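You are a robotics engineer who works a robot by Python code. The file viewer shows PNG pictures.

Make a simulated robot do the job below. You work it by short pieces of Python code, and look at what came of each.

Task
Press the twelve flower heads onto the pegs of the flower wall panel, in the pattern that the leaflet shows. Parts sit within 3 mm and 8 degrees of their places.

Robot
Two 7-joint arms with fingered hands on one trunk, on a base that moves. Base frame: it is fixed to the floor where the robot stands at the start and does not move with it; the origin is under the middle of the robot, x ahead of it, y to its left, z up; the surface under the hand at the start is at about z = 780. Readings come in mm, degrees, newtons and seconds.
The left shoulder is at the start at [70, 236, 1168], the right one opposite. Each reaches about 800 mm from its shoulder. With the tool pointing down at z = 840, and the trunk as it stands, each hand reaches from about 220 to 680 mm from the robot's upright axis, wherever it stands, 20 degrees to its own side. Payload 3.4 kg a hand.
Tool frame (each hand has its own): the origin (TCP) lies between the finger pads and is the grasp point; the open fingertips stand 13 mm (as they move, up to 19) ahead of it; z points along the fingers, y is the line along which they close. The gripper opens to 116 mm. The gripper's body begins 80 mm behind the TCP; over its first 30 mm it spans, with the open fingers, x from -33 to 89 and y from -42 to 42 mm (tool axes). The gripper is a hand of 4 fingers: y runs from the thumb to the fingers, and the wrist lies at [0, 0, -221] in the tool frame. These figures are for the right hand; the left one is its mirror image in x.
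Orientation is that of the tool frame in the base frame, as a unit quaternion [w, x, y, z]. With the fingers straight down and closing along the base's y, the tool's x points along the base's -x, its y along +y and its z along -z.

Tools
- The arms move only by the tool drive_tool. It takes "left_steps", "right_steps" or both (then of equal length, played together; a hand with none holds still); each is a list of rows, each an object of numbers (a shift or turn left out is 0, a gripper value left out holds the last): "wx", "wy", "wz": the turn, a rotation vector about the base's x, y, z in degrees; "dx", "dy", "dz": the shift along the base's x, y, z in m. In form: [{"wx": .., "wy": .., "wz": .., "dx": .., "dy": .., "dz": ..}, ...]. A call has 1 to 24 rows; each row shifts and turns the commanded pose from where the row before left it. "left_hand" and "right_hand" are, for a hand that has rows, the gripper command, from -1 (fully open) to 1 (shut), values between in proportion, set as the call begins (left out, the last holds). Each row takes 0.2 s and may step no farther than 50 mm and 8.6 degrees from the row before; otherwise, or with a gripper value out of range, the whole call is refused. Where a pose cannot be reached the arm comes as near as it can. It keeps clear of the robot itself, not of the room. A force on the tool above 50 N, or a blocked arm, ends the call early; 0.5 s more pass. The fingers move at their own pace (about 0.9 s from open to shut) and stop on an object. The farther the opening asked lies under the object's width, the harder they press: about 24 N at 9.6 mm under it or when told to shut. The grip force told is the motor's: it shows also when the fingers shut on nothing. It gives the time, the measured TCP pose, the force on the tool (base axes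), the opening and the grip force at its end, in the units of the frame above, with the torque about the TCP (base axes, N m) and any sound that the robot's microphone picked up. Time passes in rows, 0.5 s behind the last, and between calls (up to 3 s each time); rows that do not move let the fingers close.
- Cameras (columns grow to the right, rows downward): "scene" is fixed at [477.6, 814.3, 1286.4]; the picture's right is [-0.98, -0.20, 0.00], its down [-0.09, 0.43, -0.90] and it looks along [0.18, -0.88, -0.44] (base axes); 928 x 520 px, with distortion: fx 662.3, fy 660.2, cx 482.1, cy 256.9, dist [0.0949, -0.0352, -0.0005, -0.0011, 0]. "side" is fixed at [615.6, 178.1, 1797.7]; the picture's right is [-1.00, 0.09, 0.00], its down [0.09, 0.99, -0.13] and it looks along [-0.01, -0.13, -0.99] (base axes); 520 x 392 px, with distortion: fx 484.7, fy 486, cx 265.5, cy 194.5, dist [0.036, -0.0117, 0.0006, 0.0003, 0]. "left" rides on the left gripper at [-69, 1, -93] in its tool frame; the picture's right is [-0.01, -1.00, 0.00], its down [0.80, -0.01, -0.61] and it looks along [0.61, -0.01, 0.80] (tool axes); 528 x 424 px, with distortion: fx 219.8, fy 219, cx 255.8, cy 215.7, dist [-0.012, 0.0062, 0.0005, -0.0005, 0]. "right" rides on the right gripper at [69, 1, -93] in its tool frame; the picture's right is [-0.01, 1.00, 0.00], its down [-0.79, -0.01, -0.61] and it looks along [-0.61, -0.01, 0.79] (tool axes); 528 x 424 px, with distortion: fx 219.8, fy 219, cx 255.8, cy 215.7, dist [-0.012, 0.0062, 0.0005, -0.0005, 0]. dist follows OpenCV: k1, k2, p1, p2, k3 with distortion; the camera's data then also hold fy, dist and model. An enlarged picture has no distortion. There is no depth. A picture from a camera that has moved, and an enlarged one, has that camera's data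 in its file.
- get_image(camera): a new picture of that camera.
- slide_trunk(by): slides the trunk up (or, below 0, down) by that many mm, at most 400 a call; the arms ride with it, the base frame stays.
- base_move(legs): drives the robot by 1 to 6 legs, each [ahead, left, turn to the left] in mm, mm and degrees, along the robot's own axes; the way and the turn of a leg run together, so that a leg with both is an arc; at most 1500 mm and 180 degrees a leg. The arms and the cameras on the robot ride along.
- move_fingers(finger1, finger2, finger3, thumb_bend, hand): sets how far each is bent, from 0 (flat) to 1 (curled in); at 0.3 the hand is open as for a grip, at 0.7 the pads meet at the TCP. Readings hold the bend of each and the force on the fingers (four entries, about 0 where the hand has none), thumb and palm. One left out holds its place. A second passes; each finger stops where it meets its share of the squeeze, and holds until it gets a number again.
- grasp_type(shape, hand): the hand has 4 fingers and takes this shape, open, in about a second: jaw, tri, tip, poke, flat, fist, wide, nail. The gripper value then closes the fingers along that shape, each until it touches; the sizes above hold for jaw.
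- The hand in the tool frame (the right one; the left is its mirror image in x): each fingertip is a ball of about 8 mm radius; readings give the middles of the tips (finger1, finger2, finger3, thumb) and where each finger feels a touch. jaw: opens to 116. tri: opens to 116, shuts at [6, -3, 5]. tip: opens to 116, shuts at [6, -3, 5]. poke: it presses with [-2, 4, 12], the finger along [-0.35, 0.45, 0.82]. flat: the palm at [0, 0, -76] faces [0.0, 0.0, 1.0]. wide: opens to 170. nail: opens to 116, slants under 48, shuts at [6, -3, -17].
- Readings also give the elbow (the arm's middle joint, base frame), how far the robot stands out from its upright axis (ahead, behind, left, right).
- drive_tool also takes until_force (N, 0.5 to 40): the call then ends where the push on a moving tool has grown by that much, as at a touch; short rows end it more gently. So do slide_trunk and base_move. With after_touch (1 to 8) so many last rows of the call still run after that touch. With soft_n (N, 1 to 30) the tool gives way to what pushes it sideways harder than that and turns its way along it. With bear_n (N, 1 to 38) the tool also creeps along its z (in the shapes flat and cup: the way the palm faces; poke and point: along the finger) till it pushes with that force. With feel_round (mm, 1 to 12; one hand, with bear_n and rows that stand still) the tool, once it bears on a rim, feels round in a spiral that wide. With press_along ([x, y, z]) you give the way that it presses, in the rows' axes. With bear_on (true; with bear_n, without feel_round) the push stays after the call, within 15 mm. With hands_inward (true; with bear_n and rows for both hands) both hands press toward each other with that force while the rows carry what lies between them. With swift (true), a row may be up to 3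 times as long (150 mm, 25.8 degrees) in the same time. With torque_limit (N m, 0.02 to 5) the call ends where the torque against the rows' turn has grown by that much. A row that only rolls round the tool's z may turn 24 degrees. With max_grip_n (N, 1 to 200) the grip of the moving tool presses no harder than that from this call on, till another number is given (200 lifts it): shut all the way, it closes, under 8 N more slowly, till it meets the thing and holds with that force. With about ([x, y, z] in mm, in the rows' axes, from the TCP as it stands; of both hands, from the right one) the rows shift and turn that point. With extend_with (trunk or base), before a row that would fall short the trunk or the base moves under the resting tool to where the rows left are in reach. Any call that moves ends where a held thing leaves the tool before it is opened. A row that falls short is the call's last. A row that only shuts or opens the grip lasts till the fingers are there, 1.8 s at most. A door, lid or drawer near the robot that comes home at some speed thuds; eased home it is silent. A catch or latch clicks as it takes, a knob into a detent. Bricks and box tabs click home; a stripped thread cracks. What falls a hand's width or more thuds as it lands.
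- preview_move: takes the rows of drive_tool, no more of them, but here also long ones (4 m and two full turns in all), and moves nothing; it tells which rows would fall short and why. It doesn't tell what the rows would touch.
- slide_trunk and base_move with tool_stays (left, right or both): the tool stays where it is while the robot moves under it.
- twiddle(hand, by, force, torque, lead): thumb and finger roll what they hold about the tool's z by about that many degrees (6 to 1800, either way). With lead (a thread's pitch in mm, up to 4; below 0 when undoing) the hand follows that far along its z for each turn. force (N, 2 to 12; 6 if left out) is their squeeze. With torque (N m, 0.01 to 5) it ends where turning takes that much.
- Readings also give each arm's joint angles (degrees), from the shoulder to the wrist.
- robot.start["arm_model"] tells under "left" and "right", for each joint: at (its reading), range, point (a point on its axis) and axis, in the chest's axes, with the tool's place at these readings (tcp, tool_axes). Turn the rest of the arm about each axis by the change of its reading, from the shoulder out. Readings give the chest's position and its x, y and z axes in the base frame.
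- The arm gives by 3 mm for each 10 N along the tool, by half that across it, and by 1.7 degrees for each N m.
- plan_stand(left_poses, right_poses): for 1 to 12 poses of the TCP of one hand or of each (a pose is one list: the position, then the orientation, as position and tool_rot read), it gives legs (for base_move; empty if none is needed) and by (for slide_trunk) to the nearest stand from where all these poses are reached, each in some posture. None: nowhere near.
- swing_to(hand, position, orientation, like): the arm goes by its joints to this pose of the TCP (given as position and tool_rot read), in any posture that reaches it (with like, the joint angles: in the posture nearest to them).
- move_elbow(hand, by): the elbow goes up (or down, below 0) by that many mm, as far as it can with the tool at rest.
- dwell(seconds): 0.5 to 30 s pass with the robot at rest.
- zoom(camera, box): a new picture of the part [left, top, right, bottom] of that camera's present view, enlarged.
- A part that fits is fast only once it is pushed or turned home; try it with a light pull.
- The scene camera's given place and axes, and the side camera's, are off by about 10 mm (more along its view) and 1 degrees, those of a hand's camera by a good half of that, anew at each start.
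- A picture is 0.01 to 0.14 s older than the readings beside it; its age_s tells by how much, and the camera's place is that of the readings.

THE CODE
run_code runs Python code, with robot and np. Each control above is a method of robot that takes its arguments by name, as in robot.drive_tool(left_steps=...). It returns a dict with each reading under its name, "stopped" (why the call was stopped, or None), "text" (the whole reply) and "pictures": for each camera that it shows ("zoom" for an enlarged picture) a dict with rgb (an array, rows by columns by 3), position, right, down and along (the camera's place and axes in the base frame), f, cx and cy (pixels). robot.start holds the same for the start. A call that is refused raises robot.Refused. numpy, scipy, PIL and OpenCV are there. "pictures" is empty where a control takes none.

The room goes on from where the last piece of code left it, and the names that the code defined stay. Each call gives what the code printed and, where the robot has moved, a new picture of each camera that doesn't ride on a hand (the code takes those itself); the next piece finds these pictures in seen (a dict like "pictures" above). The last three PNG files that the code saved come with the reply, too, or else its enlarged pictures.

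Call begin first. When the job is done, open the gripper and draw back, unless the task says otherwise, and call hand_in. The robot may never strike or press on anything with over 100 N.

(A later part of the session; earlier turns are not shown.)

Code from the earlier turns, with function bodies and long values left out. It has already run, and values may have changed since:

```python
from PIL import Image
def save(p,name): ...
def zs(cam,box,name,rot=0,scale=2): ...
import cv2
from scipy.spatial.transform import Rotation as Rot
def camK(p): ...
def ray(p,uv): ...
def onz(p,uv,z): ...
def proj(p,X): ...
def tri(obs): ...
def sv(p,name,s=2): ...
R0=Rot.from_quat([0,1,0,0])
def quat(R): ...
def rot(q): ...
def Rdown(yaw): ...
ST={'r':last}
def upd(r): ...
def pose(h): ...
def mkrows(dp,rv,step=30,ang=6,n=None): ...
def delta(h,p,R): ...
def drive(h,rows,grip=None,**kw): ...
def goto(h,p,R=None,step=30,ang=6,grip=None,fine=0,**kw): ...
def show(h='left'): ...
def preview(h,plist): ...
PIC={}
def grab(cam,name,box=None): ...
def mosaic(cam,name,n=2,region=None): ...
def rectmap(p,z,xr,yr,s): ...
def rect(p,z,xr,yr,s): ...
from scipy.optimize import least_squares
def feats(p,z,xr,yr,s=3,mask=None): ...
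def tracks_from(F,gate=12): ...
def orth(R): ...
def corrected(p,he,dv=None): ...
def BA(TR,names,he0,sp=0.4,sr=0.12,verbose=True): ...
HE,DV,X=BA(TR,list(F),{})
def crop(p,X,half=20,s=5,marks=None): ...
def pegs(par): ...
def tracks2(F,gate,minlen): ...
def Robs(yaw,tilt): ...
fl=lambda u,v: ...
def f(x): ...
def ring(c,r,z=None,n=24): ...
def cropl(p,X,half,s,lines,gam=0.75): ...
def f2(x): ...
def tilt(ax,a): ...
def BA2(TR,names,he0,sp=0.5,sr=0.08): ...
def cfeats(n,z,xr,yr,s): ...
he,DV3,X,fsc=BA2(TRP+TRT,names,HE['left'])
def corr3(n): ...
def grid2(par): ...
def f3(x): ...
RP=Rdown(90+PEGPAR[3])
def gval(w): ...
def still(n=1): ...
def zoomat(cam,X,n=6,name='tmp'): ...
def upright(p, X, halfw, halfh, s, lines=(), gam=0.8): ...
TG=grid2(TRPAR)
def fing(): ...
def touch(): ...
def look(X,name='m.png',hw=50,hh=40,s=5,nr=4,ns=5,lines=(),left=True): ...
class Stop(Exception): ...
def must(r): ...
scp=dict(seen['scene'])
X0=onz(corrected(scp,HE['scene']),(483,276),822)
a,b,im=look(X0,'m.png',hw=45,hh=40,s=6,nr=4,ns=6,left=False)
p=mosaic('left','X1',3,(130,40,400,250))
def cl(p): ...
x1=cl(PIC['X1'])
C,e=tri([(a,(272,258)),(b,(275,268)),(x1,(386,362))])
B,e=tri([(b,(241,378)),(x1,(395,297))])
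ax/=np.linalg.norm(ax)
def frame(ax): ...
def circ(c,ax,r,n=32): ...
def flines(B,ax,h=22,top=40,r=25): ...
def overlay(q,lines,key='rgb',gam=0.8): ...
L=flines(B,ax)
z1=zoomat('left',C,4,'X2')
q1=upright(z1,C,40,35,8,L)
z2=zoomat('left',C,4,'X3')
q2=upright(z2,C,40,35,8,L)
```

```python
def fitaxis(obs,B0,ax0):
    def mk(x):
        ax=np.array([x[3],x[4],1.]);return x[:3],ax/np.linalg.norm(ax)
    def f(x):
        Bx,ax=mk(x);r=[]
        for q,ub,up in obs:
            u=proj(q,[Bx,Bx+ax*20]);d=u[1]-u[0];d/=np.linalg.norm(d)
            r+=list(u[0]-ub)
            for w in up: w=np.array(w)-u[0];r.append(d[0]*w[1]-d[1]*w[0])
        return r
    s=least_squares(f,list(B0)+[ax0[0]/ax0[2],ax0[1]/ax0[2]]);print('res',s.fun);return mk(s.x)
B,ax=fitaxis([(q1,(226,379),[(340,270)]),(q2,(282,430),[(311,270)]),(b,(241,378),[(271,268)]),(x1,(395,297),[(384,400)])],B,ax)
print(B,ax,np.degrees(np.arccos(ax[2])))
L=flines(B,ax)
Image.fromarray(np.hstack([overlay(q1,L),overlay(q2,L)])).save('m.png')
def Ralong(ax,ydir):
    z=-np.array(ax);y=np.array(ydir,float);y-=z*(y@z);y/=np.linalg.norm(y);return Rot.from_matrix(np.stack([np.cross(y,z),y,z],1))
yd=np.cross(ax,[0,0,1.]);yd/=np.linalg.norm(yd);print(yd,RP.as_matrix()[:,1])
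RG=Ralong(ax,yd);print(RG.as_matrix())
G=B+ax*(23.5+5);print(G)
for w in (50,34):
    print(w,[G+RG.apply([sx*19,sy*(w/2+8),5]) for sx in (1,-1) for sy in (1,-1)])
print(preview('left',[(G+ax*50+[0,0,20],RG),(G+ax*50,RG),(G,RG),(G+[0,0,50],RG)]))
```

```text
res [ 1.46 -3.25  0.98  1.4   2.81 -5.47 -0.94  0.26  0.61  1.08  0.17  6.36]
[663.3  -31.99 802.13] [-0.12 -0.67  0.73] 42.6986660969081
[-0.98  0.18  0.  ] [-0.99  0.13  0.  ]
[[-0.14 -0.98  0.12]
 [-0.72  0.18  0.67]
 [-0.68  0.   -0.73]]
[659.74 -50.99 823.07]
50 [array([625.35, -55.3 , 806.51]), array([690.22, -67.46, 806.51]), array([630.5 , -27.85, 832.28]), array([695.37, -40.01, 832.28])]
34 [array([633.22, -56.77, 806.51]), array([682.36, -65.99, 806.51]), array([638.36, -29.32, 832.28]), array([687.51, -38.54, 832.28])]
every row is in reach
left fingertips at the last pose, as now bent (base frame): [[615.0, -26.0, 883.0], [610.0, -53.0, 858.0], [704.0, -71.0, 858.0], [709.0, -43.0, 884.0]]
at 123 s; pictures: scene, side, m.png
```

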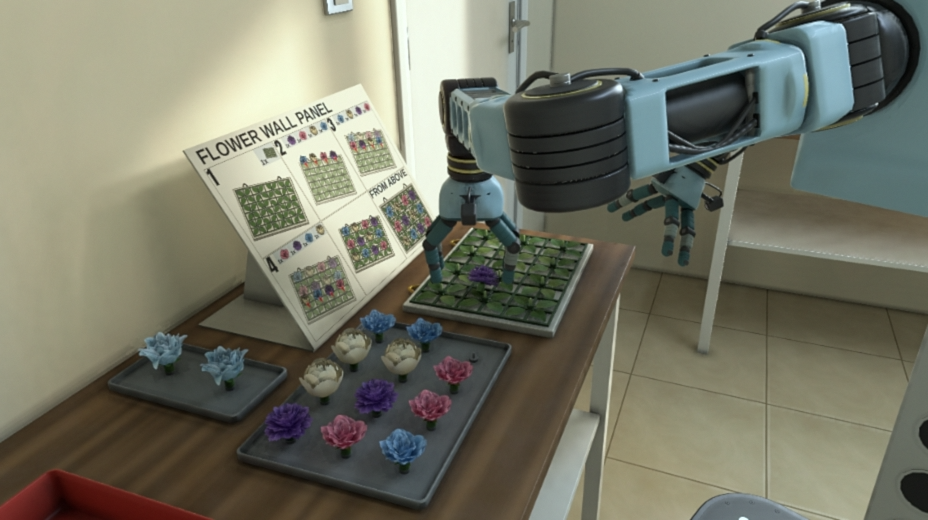

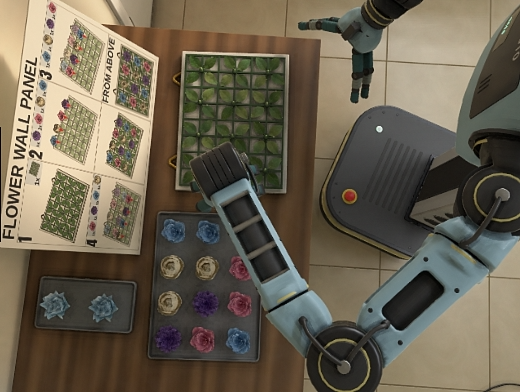

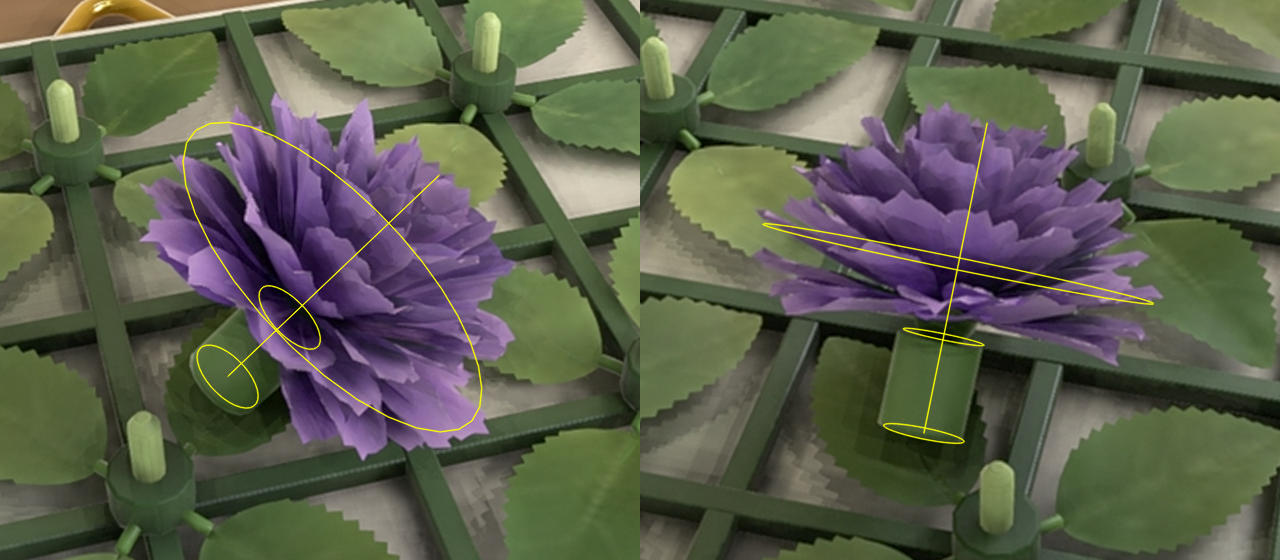

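```python
G=B+ax*(22.5+5)+RG.apply([-1.5,0,0])
must(goto('left',(660,-40,900),RP))
must(goto('left',G+ax*50+[0,0,20],RG,grip=gval(54)))
must(goto('left',G+ax*25,RG,step=10,fine=2));show()
look(B+ax*25,'m1.png',hw=50,hh=45,s=5,nr=4,ns=5);
must(goto('left',G,RG,step=3,until_force=2.5));show();touch()
look(B+ax*25,'m2.png',hw=50,hh=45,s=5,nr=4,ns=5);
```

```text
left p [657.3 -66.7 841.7] rv [ 29.78 -35.1   75.28] F [-0.9, -0.8, 0.8] w 54.1 g 0.1 j [89.0, 17.7, -119.5, 71.7, -93.1, 102.2, 73.4] el [563.7, 53.2, 1146.3]
left p [660.1 -51.8 823.7] rv [ 29.43 -35.65  75.49] F [0.7, -0.1, 2.5] w 54.1 g 0.1 j [87.7, 19.6, -120.8, 72.9, -94.8, 100.1, 74.0] el [568.0, 59.3, 1139.2]
z 823.7 w 54.1 ff [0.0, 1.4, 0.8, 0.0, 0.0, 0.0] F None 
  tips [[-18.5, 35.5, 4.7], [19.3, 34.6, 5.0], [19.4, -34.9, 4.8], [-18.8, -36.0, 4.8]] 
  touch [None, [23.0, 39.1, 14.4], [23.7, -39.6, 14.7], None]
at 132 s; pictures: scene, side, m1.png, m2.png
```

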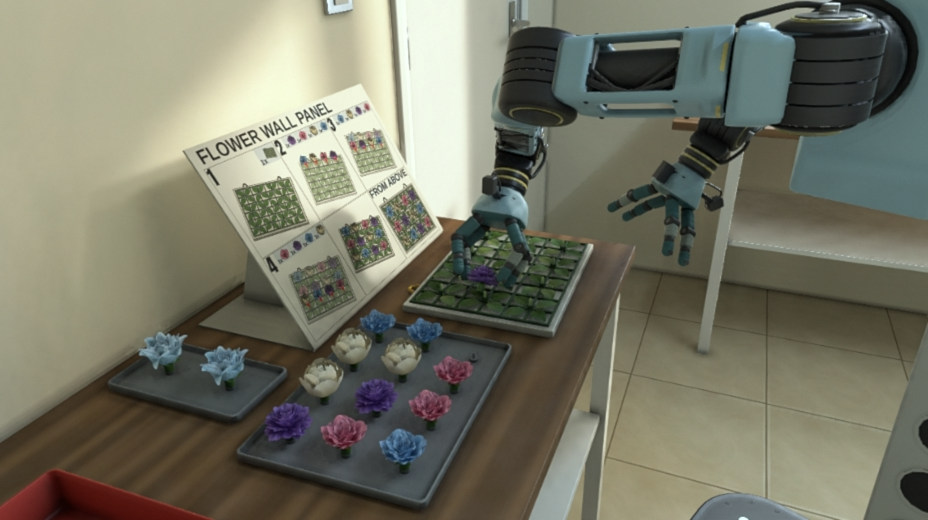

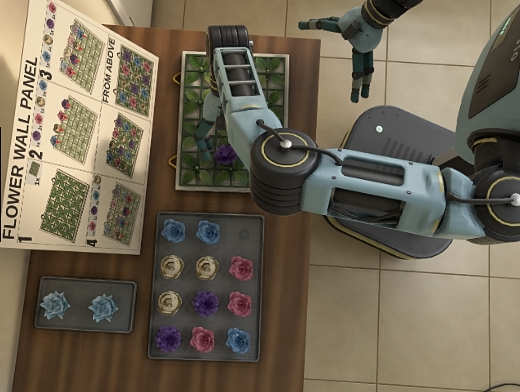

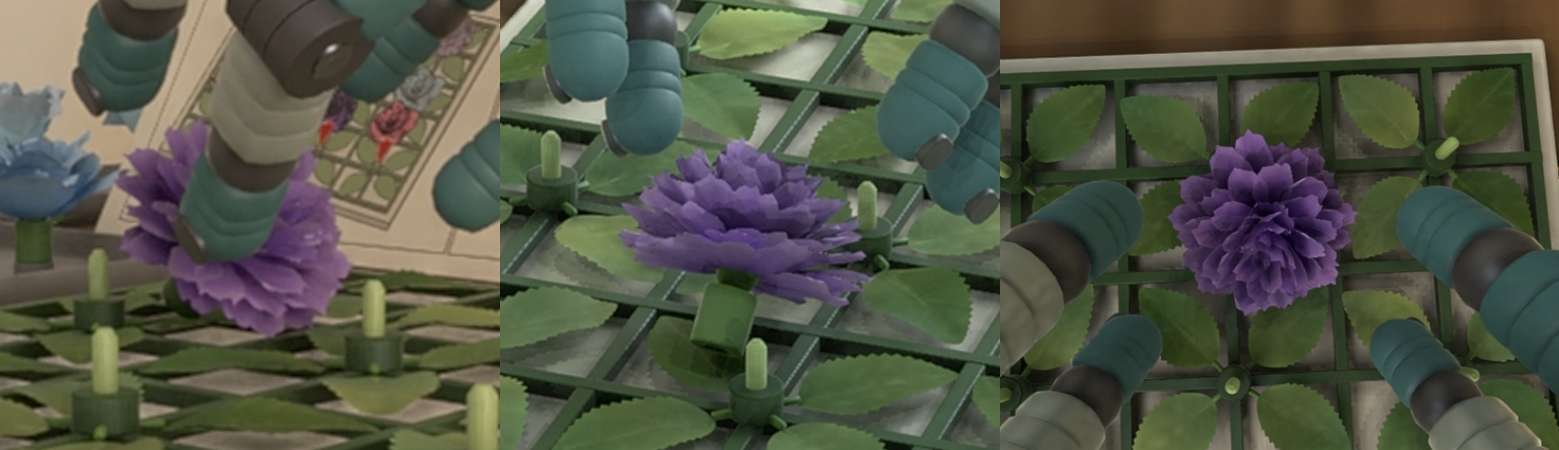

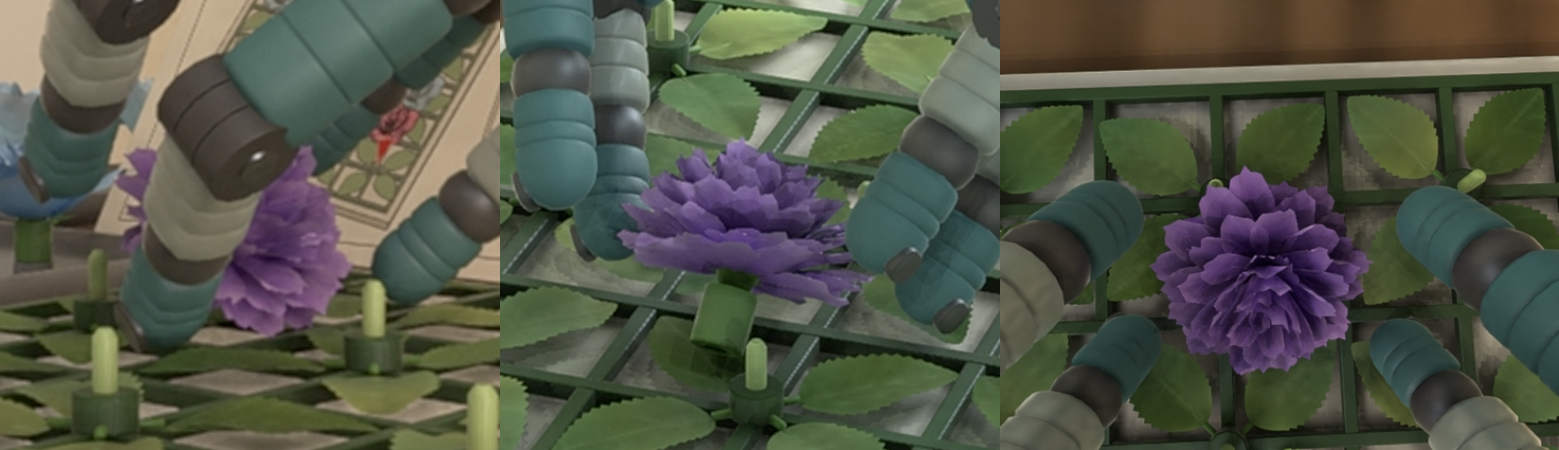

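```python
must(drive('left',mkrows([-0.8,0,1.3],[0,0,0])));show()
must(drive('left',still(6),grip=1,max_grip_n=4));touch()
look(B+ax*25,'m1.png',hw=50,hh=45,s=5,nr=4,ns=5);
```

```text
left p [658.7 -49.3 824.5] rv [ 29.56 -35.52  75.49] F [0.3, 0.3, 0.4] w 53.8 g 0.2 j [87.8, 19.9, -120.8, 73.7, -94.8, 100.2, 74.5] el [567.8, 61.9, 1140.4]
z 825.0 w 32.9 ff [1.3, 3.0, 2.0, 0.0, 3.0, 0.0] F [-0.12, 0.23, 0.52] 
  tips [[-19.0, 22.7, 4.1], [19.2, 24.6, 4.3], [18.4, -24.6, 3.9], [-18.7, -23.0, 3.6]] 
  touch [[-16.2, 19.5, 9.1], [15.8, 19.7, 6.8], [14.2, -19.6, 2.6], [-15.1, -17.6, 5.1]]
at 135 s; pictures: scene, side, m1.png
```

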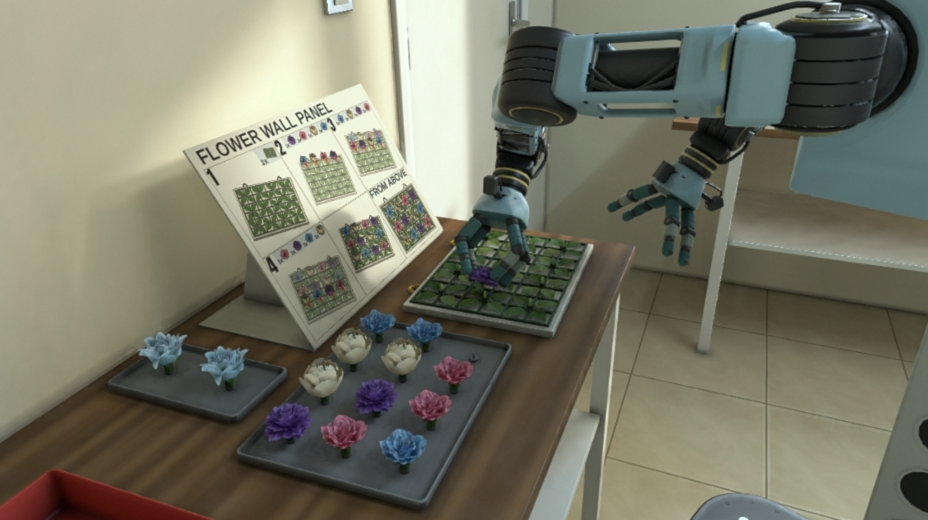

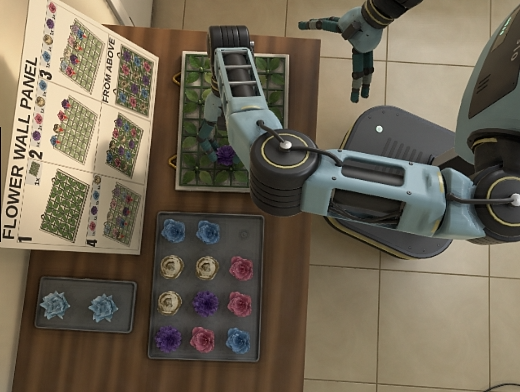

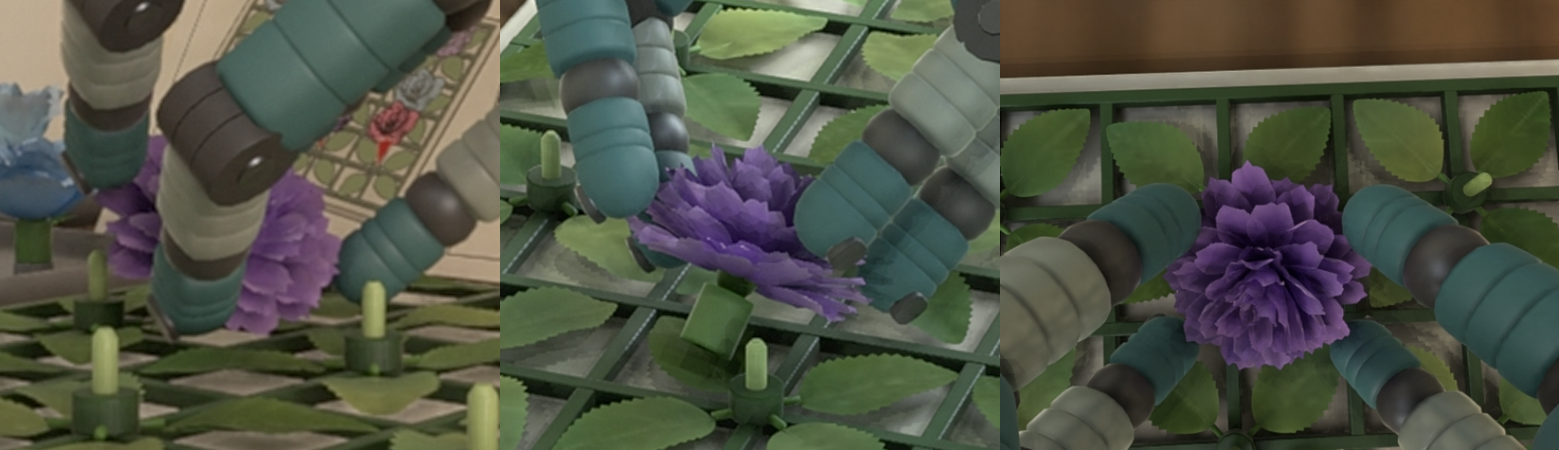

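```python
must(drive('left',mkrows([0,-3,10],[0,0,0],step=2)));touch()
must(drive('left',mkrows([8,0,0],[0,0,0],step=4)+mkrows([-8,0,0],[0,0,0],step=4)+still(2)));touch()
must(drive('left',mkrows([8,0,0],[0,0,0],step=4)+mkrows([-8,0,0],[0,0,0],step=4)+still(2)));touch()
look(B+ax*25+[0,0,8],'m1.png',hw=50,hh=45,s=5,nr=4,ns=5);
```

```text
z 834.8 w 29.5 ff [0.1, 1.7, 1.0, 0.0, 1.6, 0.0] F None 
  tips [[-19.6, 18.9, 3.3], [18.8, 21.4, 4.0], [19.3, -20.8, 3.5], [-19.0, -21.2, 3.7]] 
  touch [None, [14.7, 16.8, 7.1], [13.8, -15.5, 3.8], [-13.9, -16.5, 5.6]]
z 832.5 w 29.5 ff [0.2, 1.7, 1.0, 0.0, 1.6, 0.0] F [-0.39, 0.19, 0.08] 
  tips [[-19.6, 18.9, 3.3], [18.8, 21.4, 4.0], [19.3, -20.8, 3.5], [-19.0, -21.2, 3.7]] 
  touch [None, [14.7, 16.5, 7.1], [14.3, -15.6, 3.8], [-14.3, -16.0, 5.6]]
z 834.8 w 29.5 ff [0.1, 1.7, 1.0, 0.0, 1.6, 0.0] F [-0.26, 0.1, -0.19] 
  tips [[-19.6, 18.9, 3.3], [18.8, 21.4, 4.0], [19.3, -20.8, 3.5], [-19.0, -21.2, 3.7]] 
  touch [None, [15.3, 17.1, 7.2], [13.7, -15.9, 4.1], [-14.6, -16.3, 5.3]]
at 139 s; pictures: scene, side, m1.png
```

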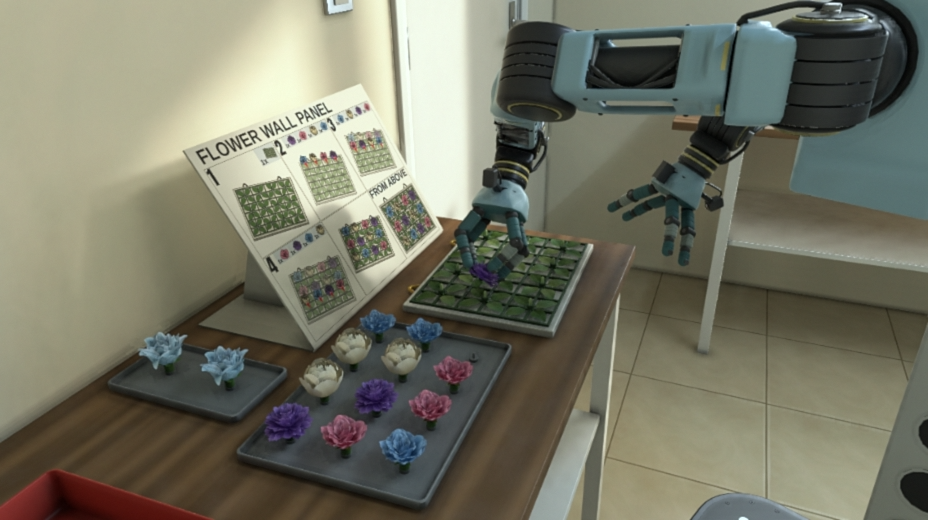

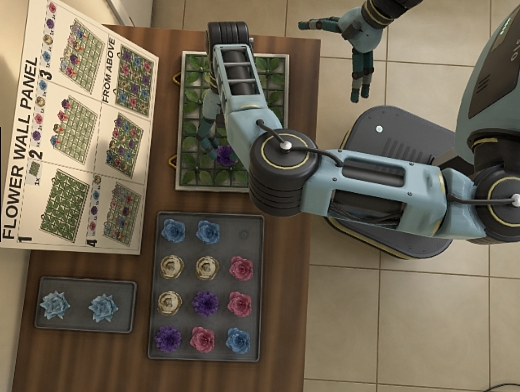

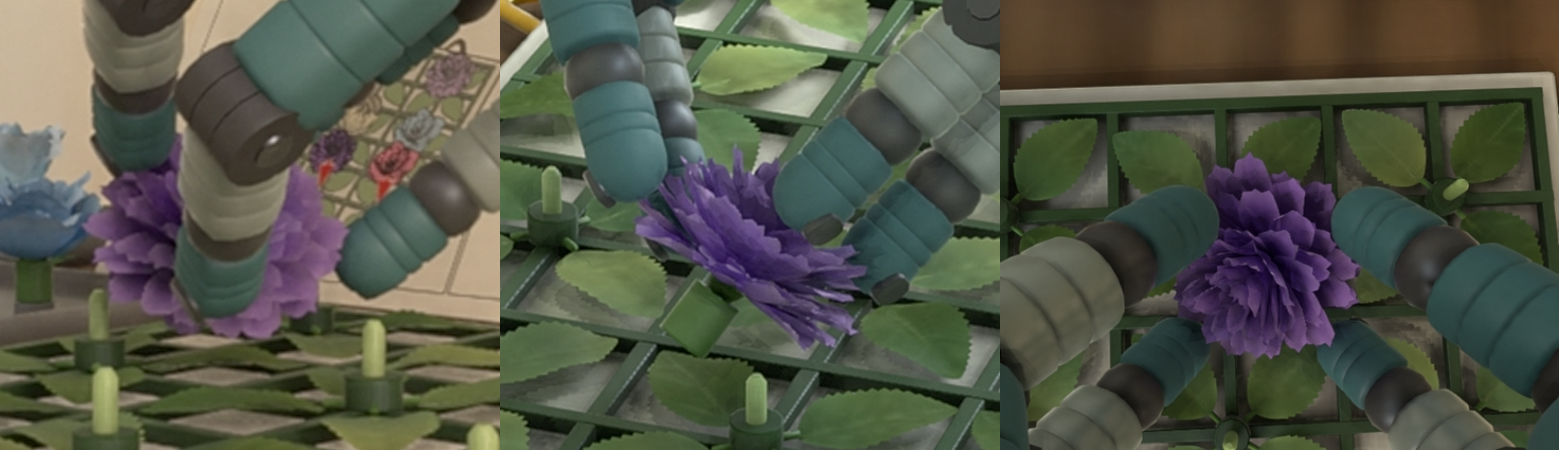

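```python
p0,Rh=pose('left');print(ST['r']['left_grip_force'])
axT=np.array([-0.3,0.3,-0.9]);axT/=np.linalg.norm(axT)   # guess, tool frame
def upright_R(Rh,axT):
    a=Rh.apply(axT);v=np.cross(a,[0,0,1.]);s=np.linalg.norm(v)
    return Rot.from_rotvec(v/max(s,1e-9)*np.arctan2(s,a[2]))*Rh
Ru=upright_R(Rh,axT);print((Ru*R0.inv()).as_rotvec(degrees=True))
Cc=p0+Rh.apply([0,0,9])
must(goto('left',p0+[0,0,10],None,step=3));touch()
tgt=np.array([Cc[0],Cc[1],845])-Ru.apply([0,0,9])
must(goto('left',tgt,Ru,step=3,ang=2));touch();show()
a,b,im=look(tgt+[0,0,-18],'m1.png',hw=40,hh=35,s=7,nr=5,ns=6);
```

```text
2.9
[26.69 -4.05 71.51]
z 843.5 w 29.5 ff [0.1, 1.6, 0.9, 0.1, 1.6, 0.1] F None 
  tips [[-19.6, 18.9, 3.3], [18.8, 21.4, 4.0], [19.3, -20.8, 3.5], [-19.0, -21.2, 3.7]] 
  touch [None, [14.9, 17.4, 7.4], [14.0, -15.3, 3.4], [-14.1, -16.1, 5.8]]
z 852.9 w 29.1 ff [0.0, 1.6, 0.7, 0.1, 1.4, 0.1] F None 
  tips [[-19.6, 18.9, 3.3], [18.8, 21.4, 4.0], [19.3, -20.8, 3.5], [-19.0, -21.2, 3.7]] 
  touch [None, [15.2, 16.5, 6.8], [14.4, -15.2, 3.5], [-14.1, -16.2, 6.0]]
left p [662.3 -50.2 852.9] rv [26.81 -4.2  71.66] F [0.3, -0.3, -0.6] w 29.1 g 3.3 j [89.5, 34.5, -109.7, 74.8, -81.8, 95.6, 52.5] el [579.1, 129.3, 1154.0]
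at 144 s; pictures: scene, side, m1.png
```

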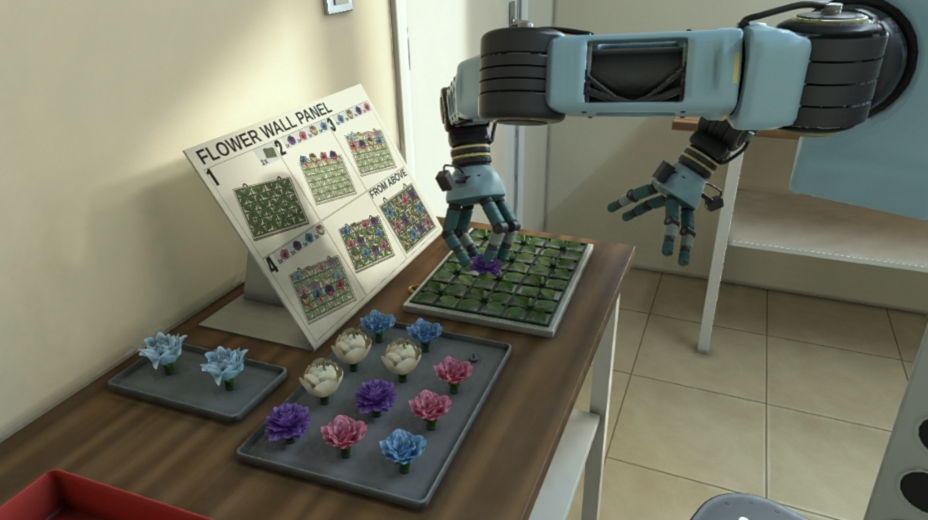

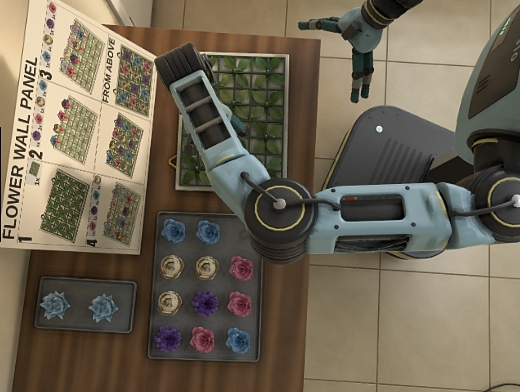

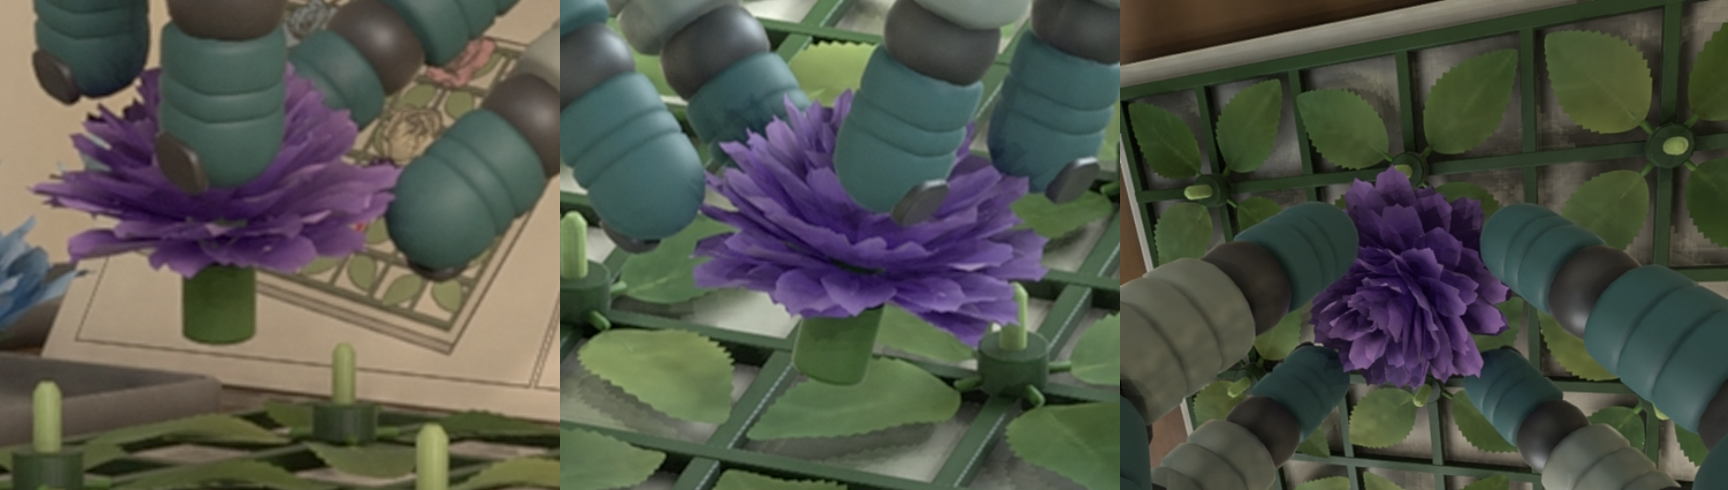

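```python
p0,Rh=pose('left')
B,ax=fitaxis([(a,(219,337),[(219,268)]),(b,(270,372),[(284,310)])],p0+[0,0,-30],np.array([0,0,1.]))
print(B,ax)
BT=Rh.inv().apply(B-p0);axT=Rh.inv().apply(ax);print(BT,axT)
Ru=upright_R(Rh,axT);print((Ru*R0.inv()).as_rotvec(degrees=True),Ru.as_matrix()[:,2])
c=TG[(2,3)]
def tcp_for(Bw,R): return np.array(Bw,float)-R.apply(BT)
print(preview('left',[(tcp_for([B[0],B[1],820],Ru),Ru),(tcp_for([c[0],c[1],820],Ru),Ru),(tcp_for([c[0],c[1],790],Ru),Ru)]))
print(c,TG[(1,3)],TG[(2,2)])
```

```text
res [-2.33  3.76  0.   -1.23 -4.17  0.  ]
[661.63 -40.26 820.83] [-0.21 -0.18  0.96]
[ 1.1  -6.71 32.89] [-0.07  0.44 -0.9 ]
[25.28 12.32 68.15] [-0.39  0.22 -0.9 ]
every row is in reach
left fingertips at the last pose, as now bent (base frame): [[636.0, 137.0, 831.0], [619.0, 102.0, 829.0], [656.0, 89.0, 810.0], [670.0, 125.0, 812.0]]
[639.41 117.75 787.01] [707.79 108.38 787.01] [648.82 186.37 787.01]
at 144 s; pictures: scene, side
```

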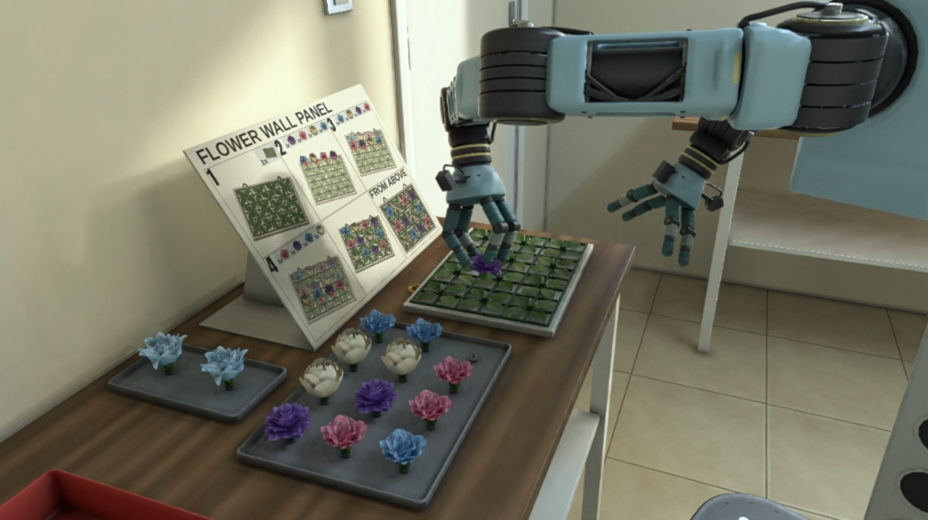

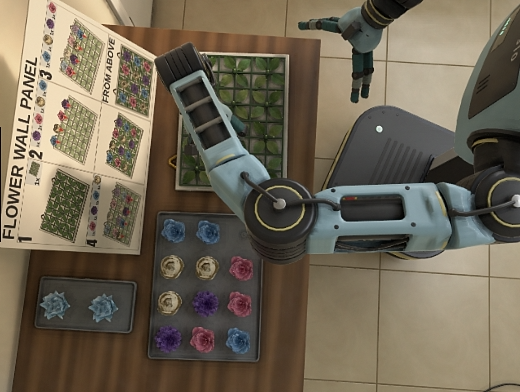

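```python
Ru2=Rot.from_euler('z',-50,degrees=True)*Ru
print(preview('left',[(tcp_for([B[0],B[1],820],Ru2),Ru2),(tcp_for([c[0],c[1],820],Ru2),Ru2),(tcp_for([c[0],c[1],790],Ru2),Ru2)]))
must(goto('left',tcp_for([655,-35,821],Ru),Ru,step=3,ang=2));touch()
must(goto('left',tcp_for([645,10,821],Ru2),Ru2,step=3,ang=2.5));touch()
must(goto('left',tcp_for([640,60,818],Ru2),Ru2,step=4));
must(goto('left',tcp_for([c[0],c[1],812],Ru2),Ru2,step=4));
must(goto('left',tcp_for([c[0],c[1],802],Ru2),Ru2,step=3));touch();show()
a,b,im=look(c+[0,0,18],'m1.png',hw=30,hh=30,s=9,nr=6,ns=6);
```

```text
every row is in reach
left fingertips at the last pose, as now bent (base frame): [[653.0, 132.0, 831.0], [616.0, 122.0, 829.0], [629.0, 86.0, 810.0], [665.0, 98.0, 812.0]]
z 854.4 w 28.1 ff [0.0, 1.9, 1.0, 0.0, 1.7, 0.0] F None 
  tips [[-19.1, 17.8, 3.2], [18.8, 21.4, 4.0], [18.9, -20.2, 3.4], [-19.2, -19.5, 4.1]] 
  touch [None, [14.8, 16.8, 6.9], [13.6, -15.3, 4.4], [-13.4, -16.1, 6.1]]
z 854.7 w 28.1 ff [0.1, 1.7, 0.9, 0.1, 1.5, 0.0] F None 
  tips [[-19.1, 17.8, 3.2], [18.8, 21.4, 4.0], [18.9, -20.2, 3.4], [-19.2, -19.5, 4.1]] 
  touch [None, [15.2, 17.0, 6.5], [14.5, -15.3, 3.6], [-13.6, -16.0, 6.0]]
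z 835.1 w 27.8 ff [0.1, 2.1, 0.8, 0.0, 1.9, 0.1] F None 
  tips [[-19.1, 17.8, 3.2], [18.6, 21.3, 4.6], [18.9, -19.7, 4.0], [-19.2, -19.5, 4.1]] 
  touch [None, [13.9, 16.0, 7.4], [13.8, -15.4, 3.4], [-14.6, -15.9, 5.7]]
left p [640.8 107.9 835.1] rv [26.59  0.7  18.93] F [0.1, 0.8, -0.6] w 27.8 g 3.1 j [90.8, 64.7, -114.7, 105.0, -99.5, 92.9, 1.7] el [544.0, 268.2, 1155.0]
at 159 s; pictures: scene, side, m1.png
```

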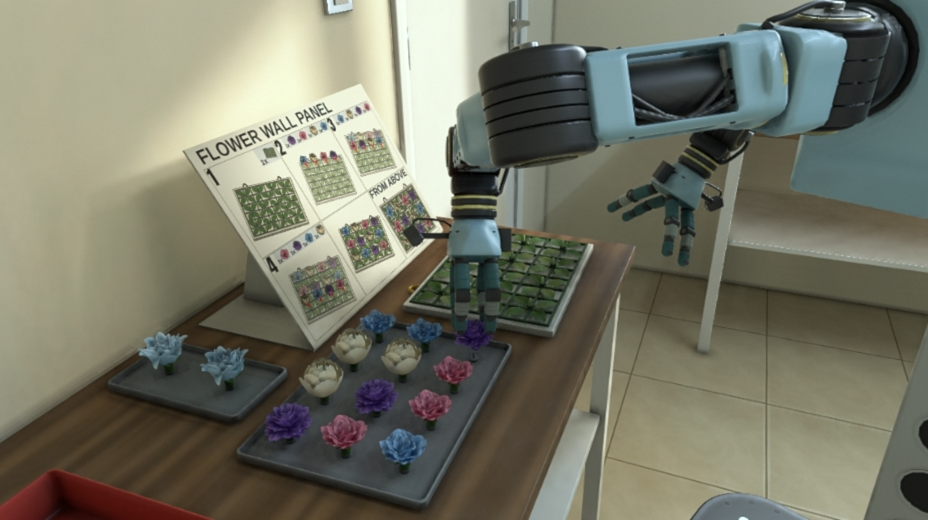

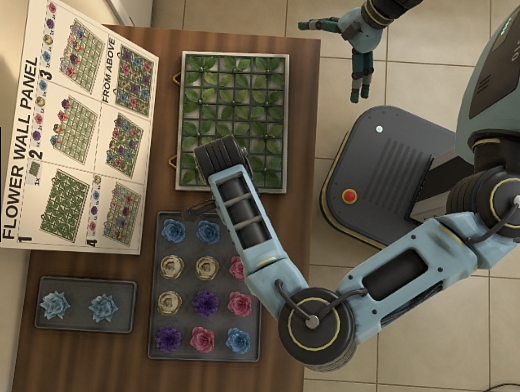

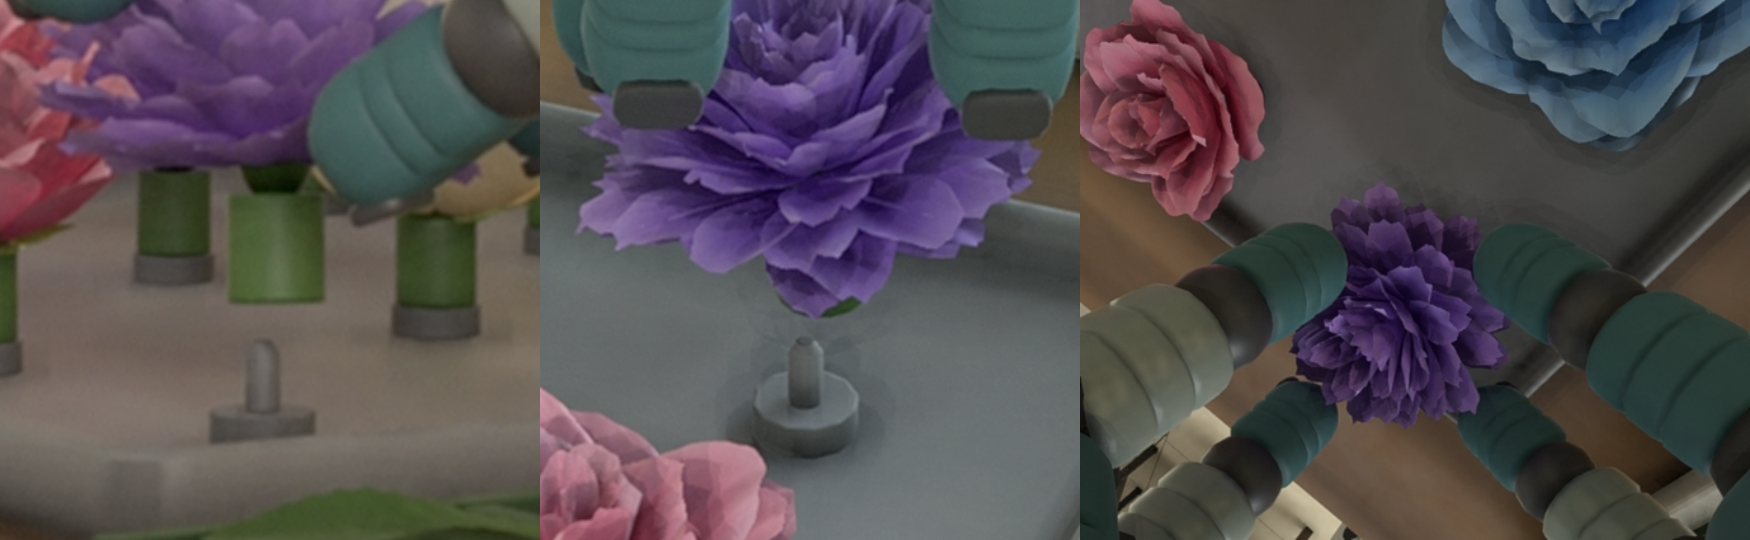

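```python
def lat(a,b,da,db):
    A=np.array([a['right'][:2],b['right'][:2]]);return np.linalg.solve(A,[da,db])
def pivot(dp,rv,Bw,**kw):
    # shift by dp and turn by rv about the world point Bw
    p0,Rh=pose('left');Rr=Rot.from_rotvec(rv,degrees=True)
    d=np.array(Bw)+Rr.apply(p0-Bw)+dp-p0
    return must(drive('left',mkrows(d,rv,step=2,ang=2),**kw))
off=lat(a,b,1.55,1.8);print(off)
dirn=np.array([0.64,0.77,0]);rv=np.cross(dirn,[0,0,1])*6
pivot(np.array([-off[0],-off[1],0]),rv,c+[off[0],off[1],13]);touch();show()
a,b,im=look(c+[0,0,18],'m1.png',hw=30,hh=30,s=9,nr=6,ns=6);
```

```text
[-1.   -3.69]
z 833.2 w 27.8 ff [0.1, 2.0, 0.8, 0.0, 1.8, 0.0] F None 
  tips [[-19.1, 17.8, 3.2], [18.6, 21.3, 4.6], [18.9, -19.7, 4.0], [-19.2, -19.5, 4.1]] 
  touch [None, [15.0, 15.9, 7.2], [13.4, -15.2, 3.9], [-14.2, -15.8, 5.6]]
left p [639.8 107.5 833.2] rv [30.19 -3.73 19.7 ] F [0.5, -0.5, -0.2] w 27.8 g 2.7 j [90.3, 61.7, -116.6, 105.6, -103.1, 94.5, 7.3] el [549.4, 253.4, 1158.9]
at 160 s; pictures: scene, side, m1.png
```

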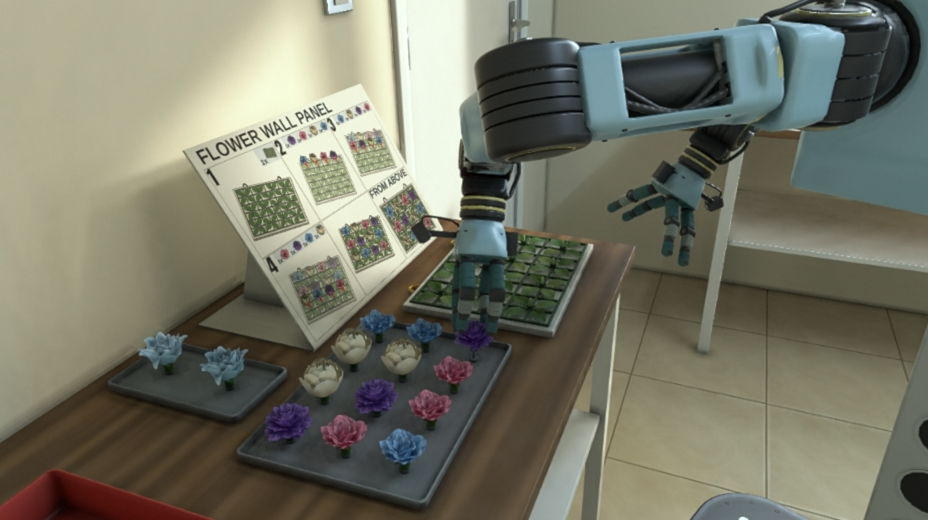

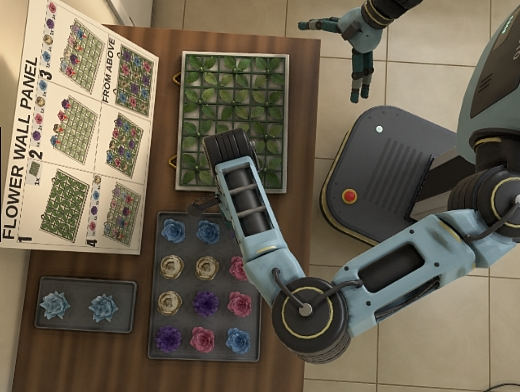

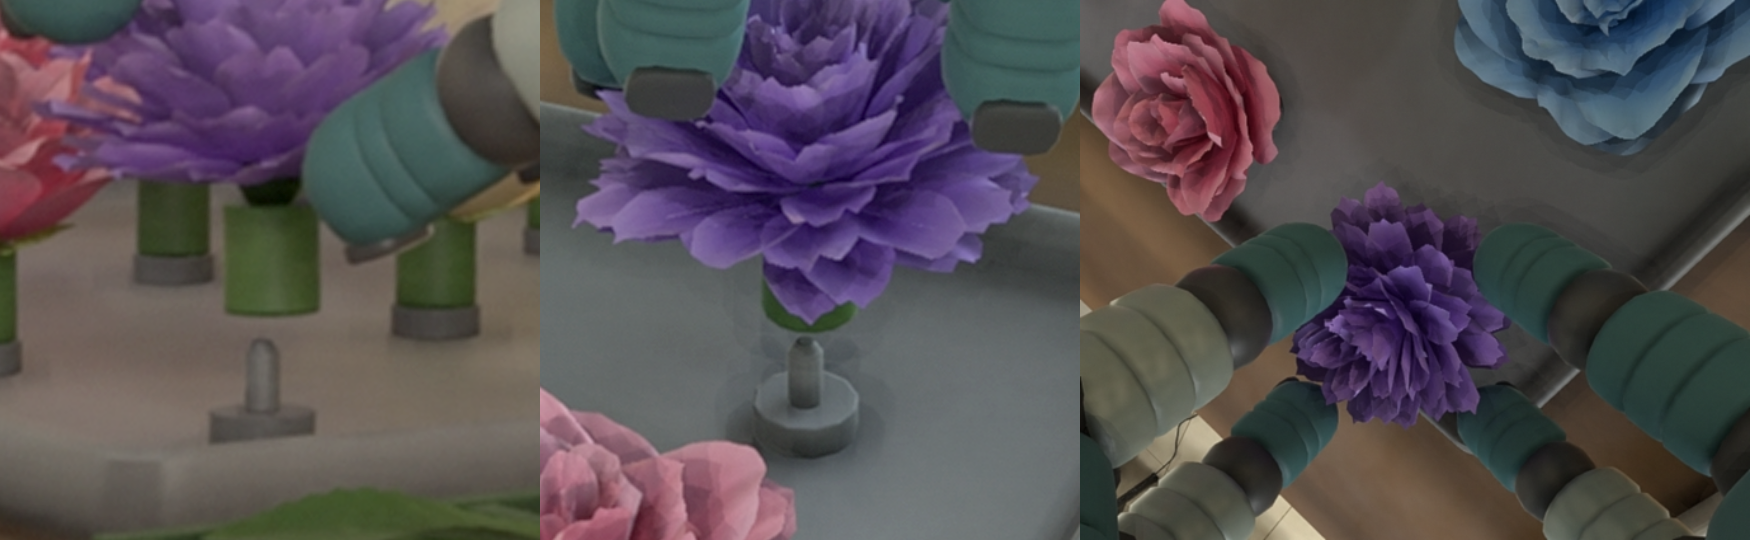

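```python
off=lat(a,b,1.0,0.4);print(off)
must(drive('left',mkrows([-off[0],-off[1],-1],[0,0,0],n=2)));show()
a,b,im=look(c+[0,0,12],'m1.png',hw=20,hh=20,s=10,nr=6,ns=6,left=False);
```

```text
[-0.04 -1.63]
left p [640.9 109.6 834.4] rv [30.41 -4.08 19.81] F [-0.3, -0.3, -0.3] w 27.8 g 2.9 j [90.3, 61.8, -116.7, 106.0, -103.5, 94.5, 7.8] el [548.6, 255.8, 1158.5]
at 161 s; pictures: scene, side, m1.png
```

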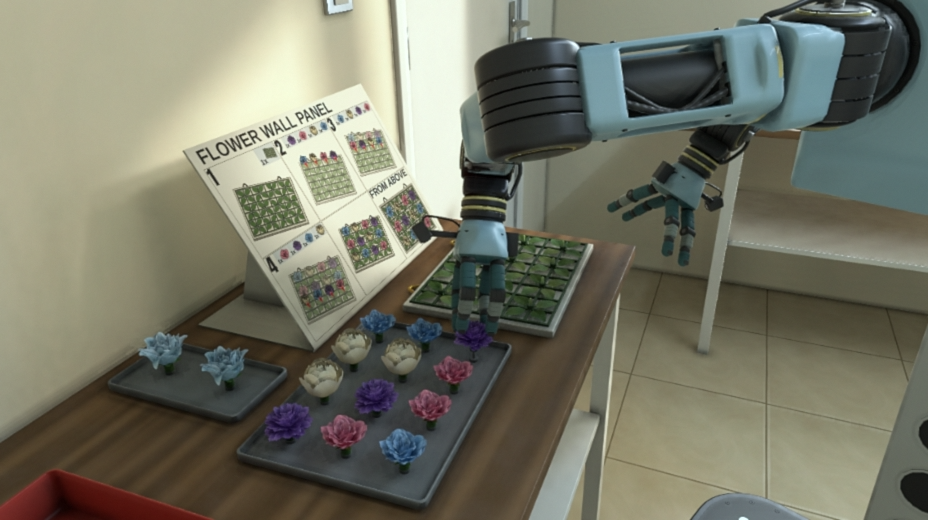

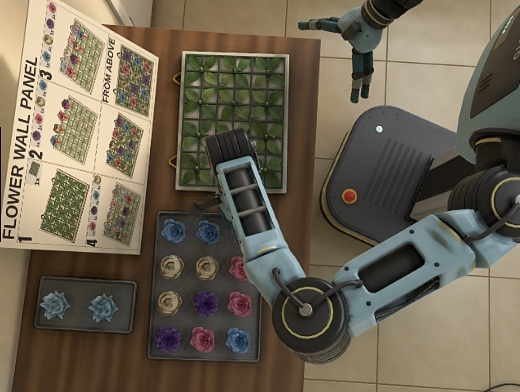

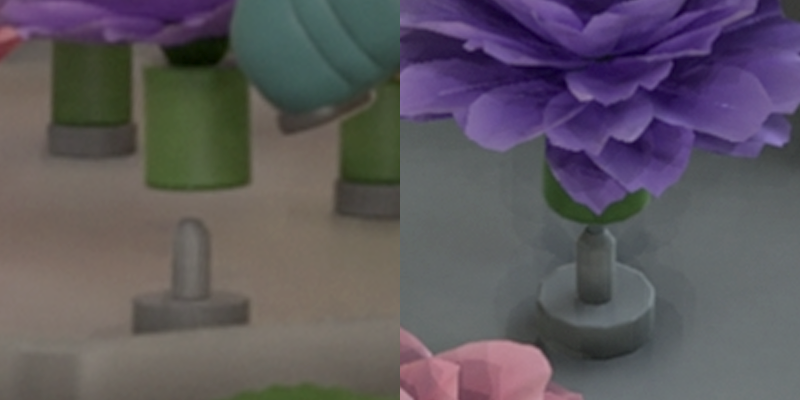

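```python
r=drive('left',mkrows([0,0.8,-1],[0,0,0],n=1)+mkrows([0,0,-8],[0,0,0],step=1),until_force=1.5);show();touch()
a,b,im=look(c+[0,0,12],'m1.png',hw=25,hh=25,s=8,nr=6,ns=6,left=False);
```

```text
left p [640.4 110.5 822.6] rv [30.29 -4.19 19.92] F [-0.4, 0.5, 0.0] w 27.0 g 2.8 j [89.1, 61.4, -117.0, 105.1, -104.2, 93.2, 7.8] el [551.2, 251.8, 1156.0]
z 822.6 w 27.0 ff [0.2, 2.0, 1.1, 0.0, 1.7, 0.0] F None 
  tips [[-18.8, 16.7, 3.2], [18.6, 21.3, 4.6], [18.9, -19.7, 4.0], [-19.2, -19.5, 4.1]] 
  touch [None, [15.4, 15.7, 7.9], [14.0, -14.0, 4.1], [-14.2, -15.8, 5.6]]
at 163 s; pictures: scene, side, m1.png
```

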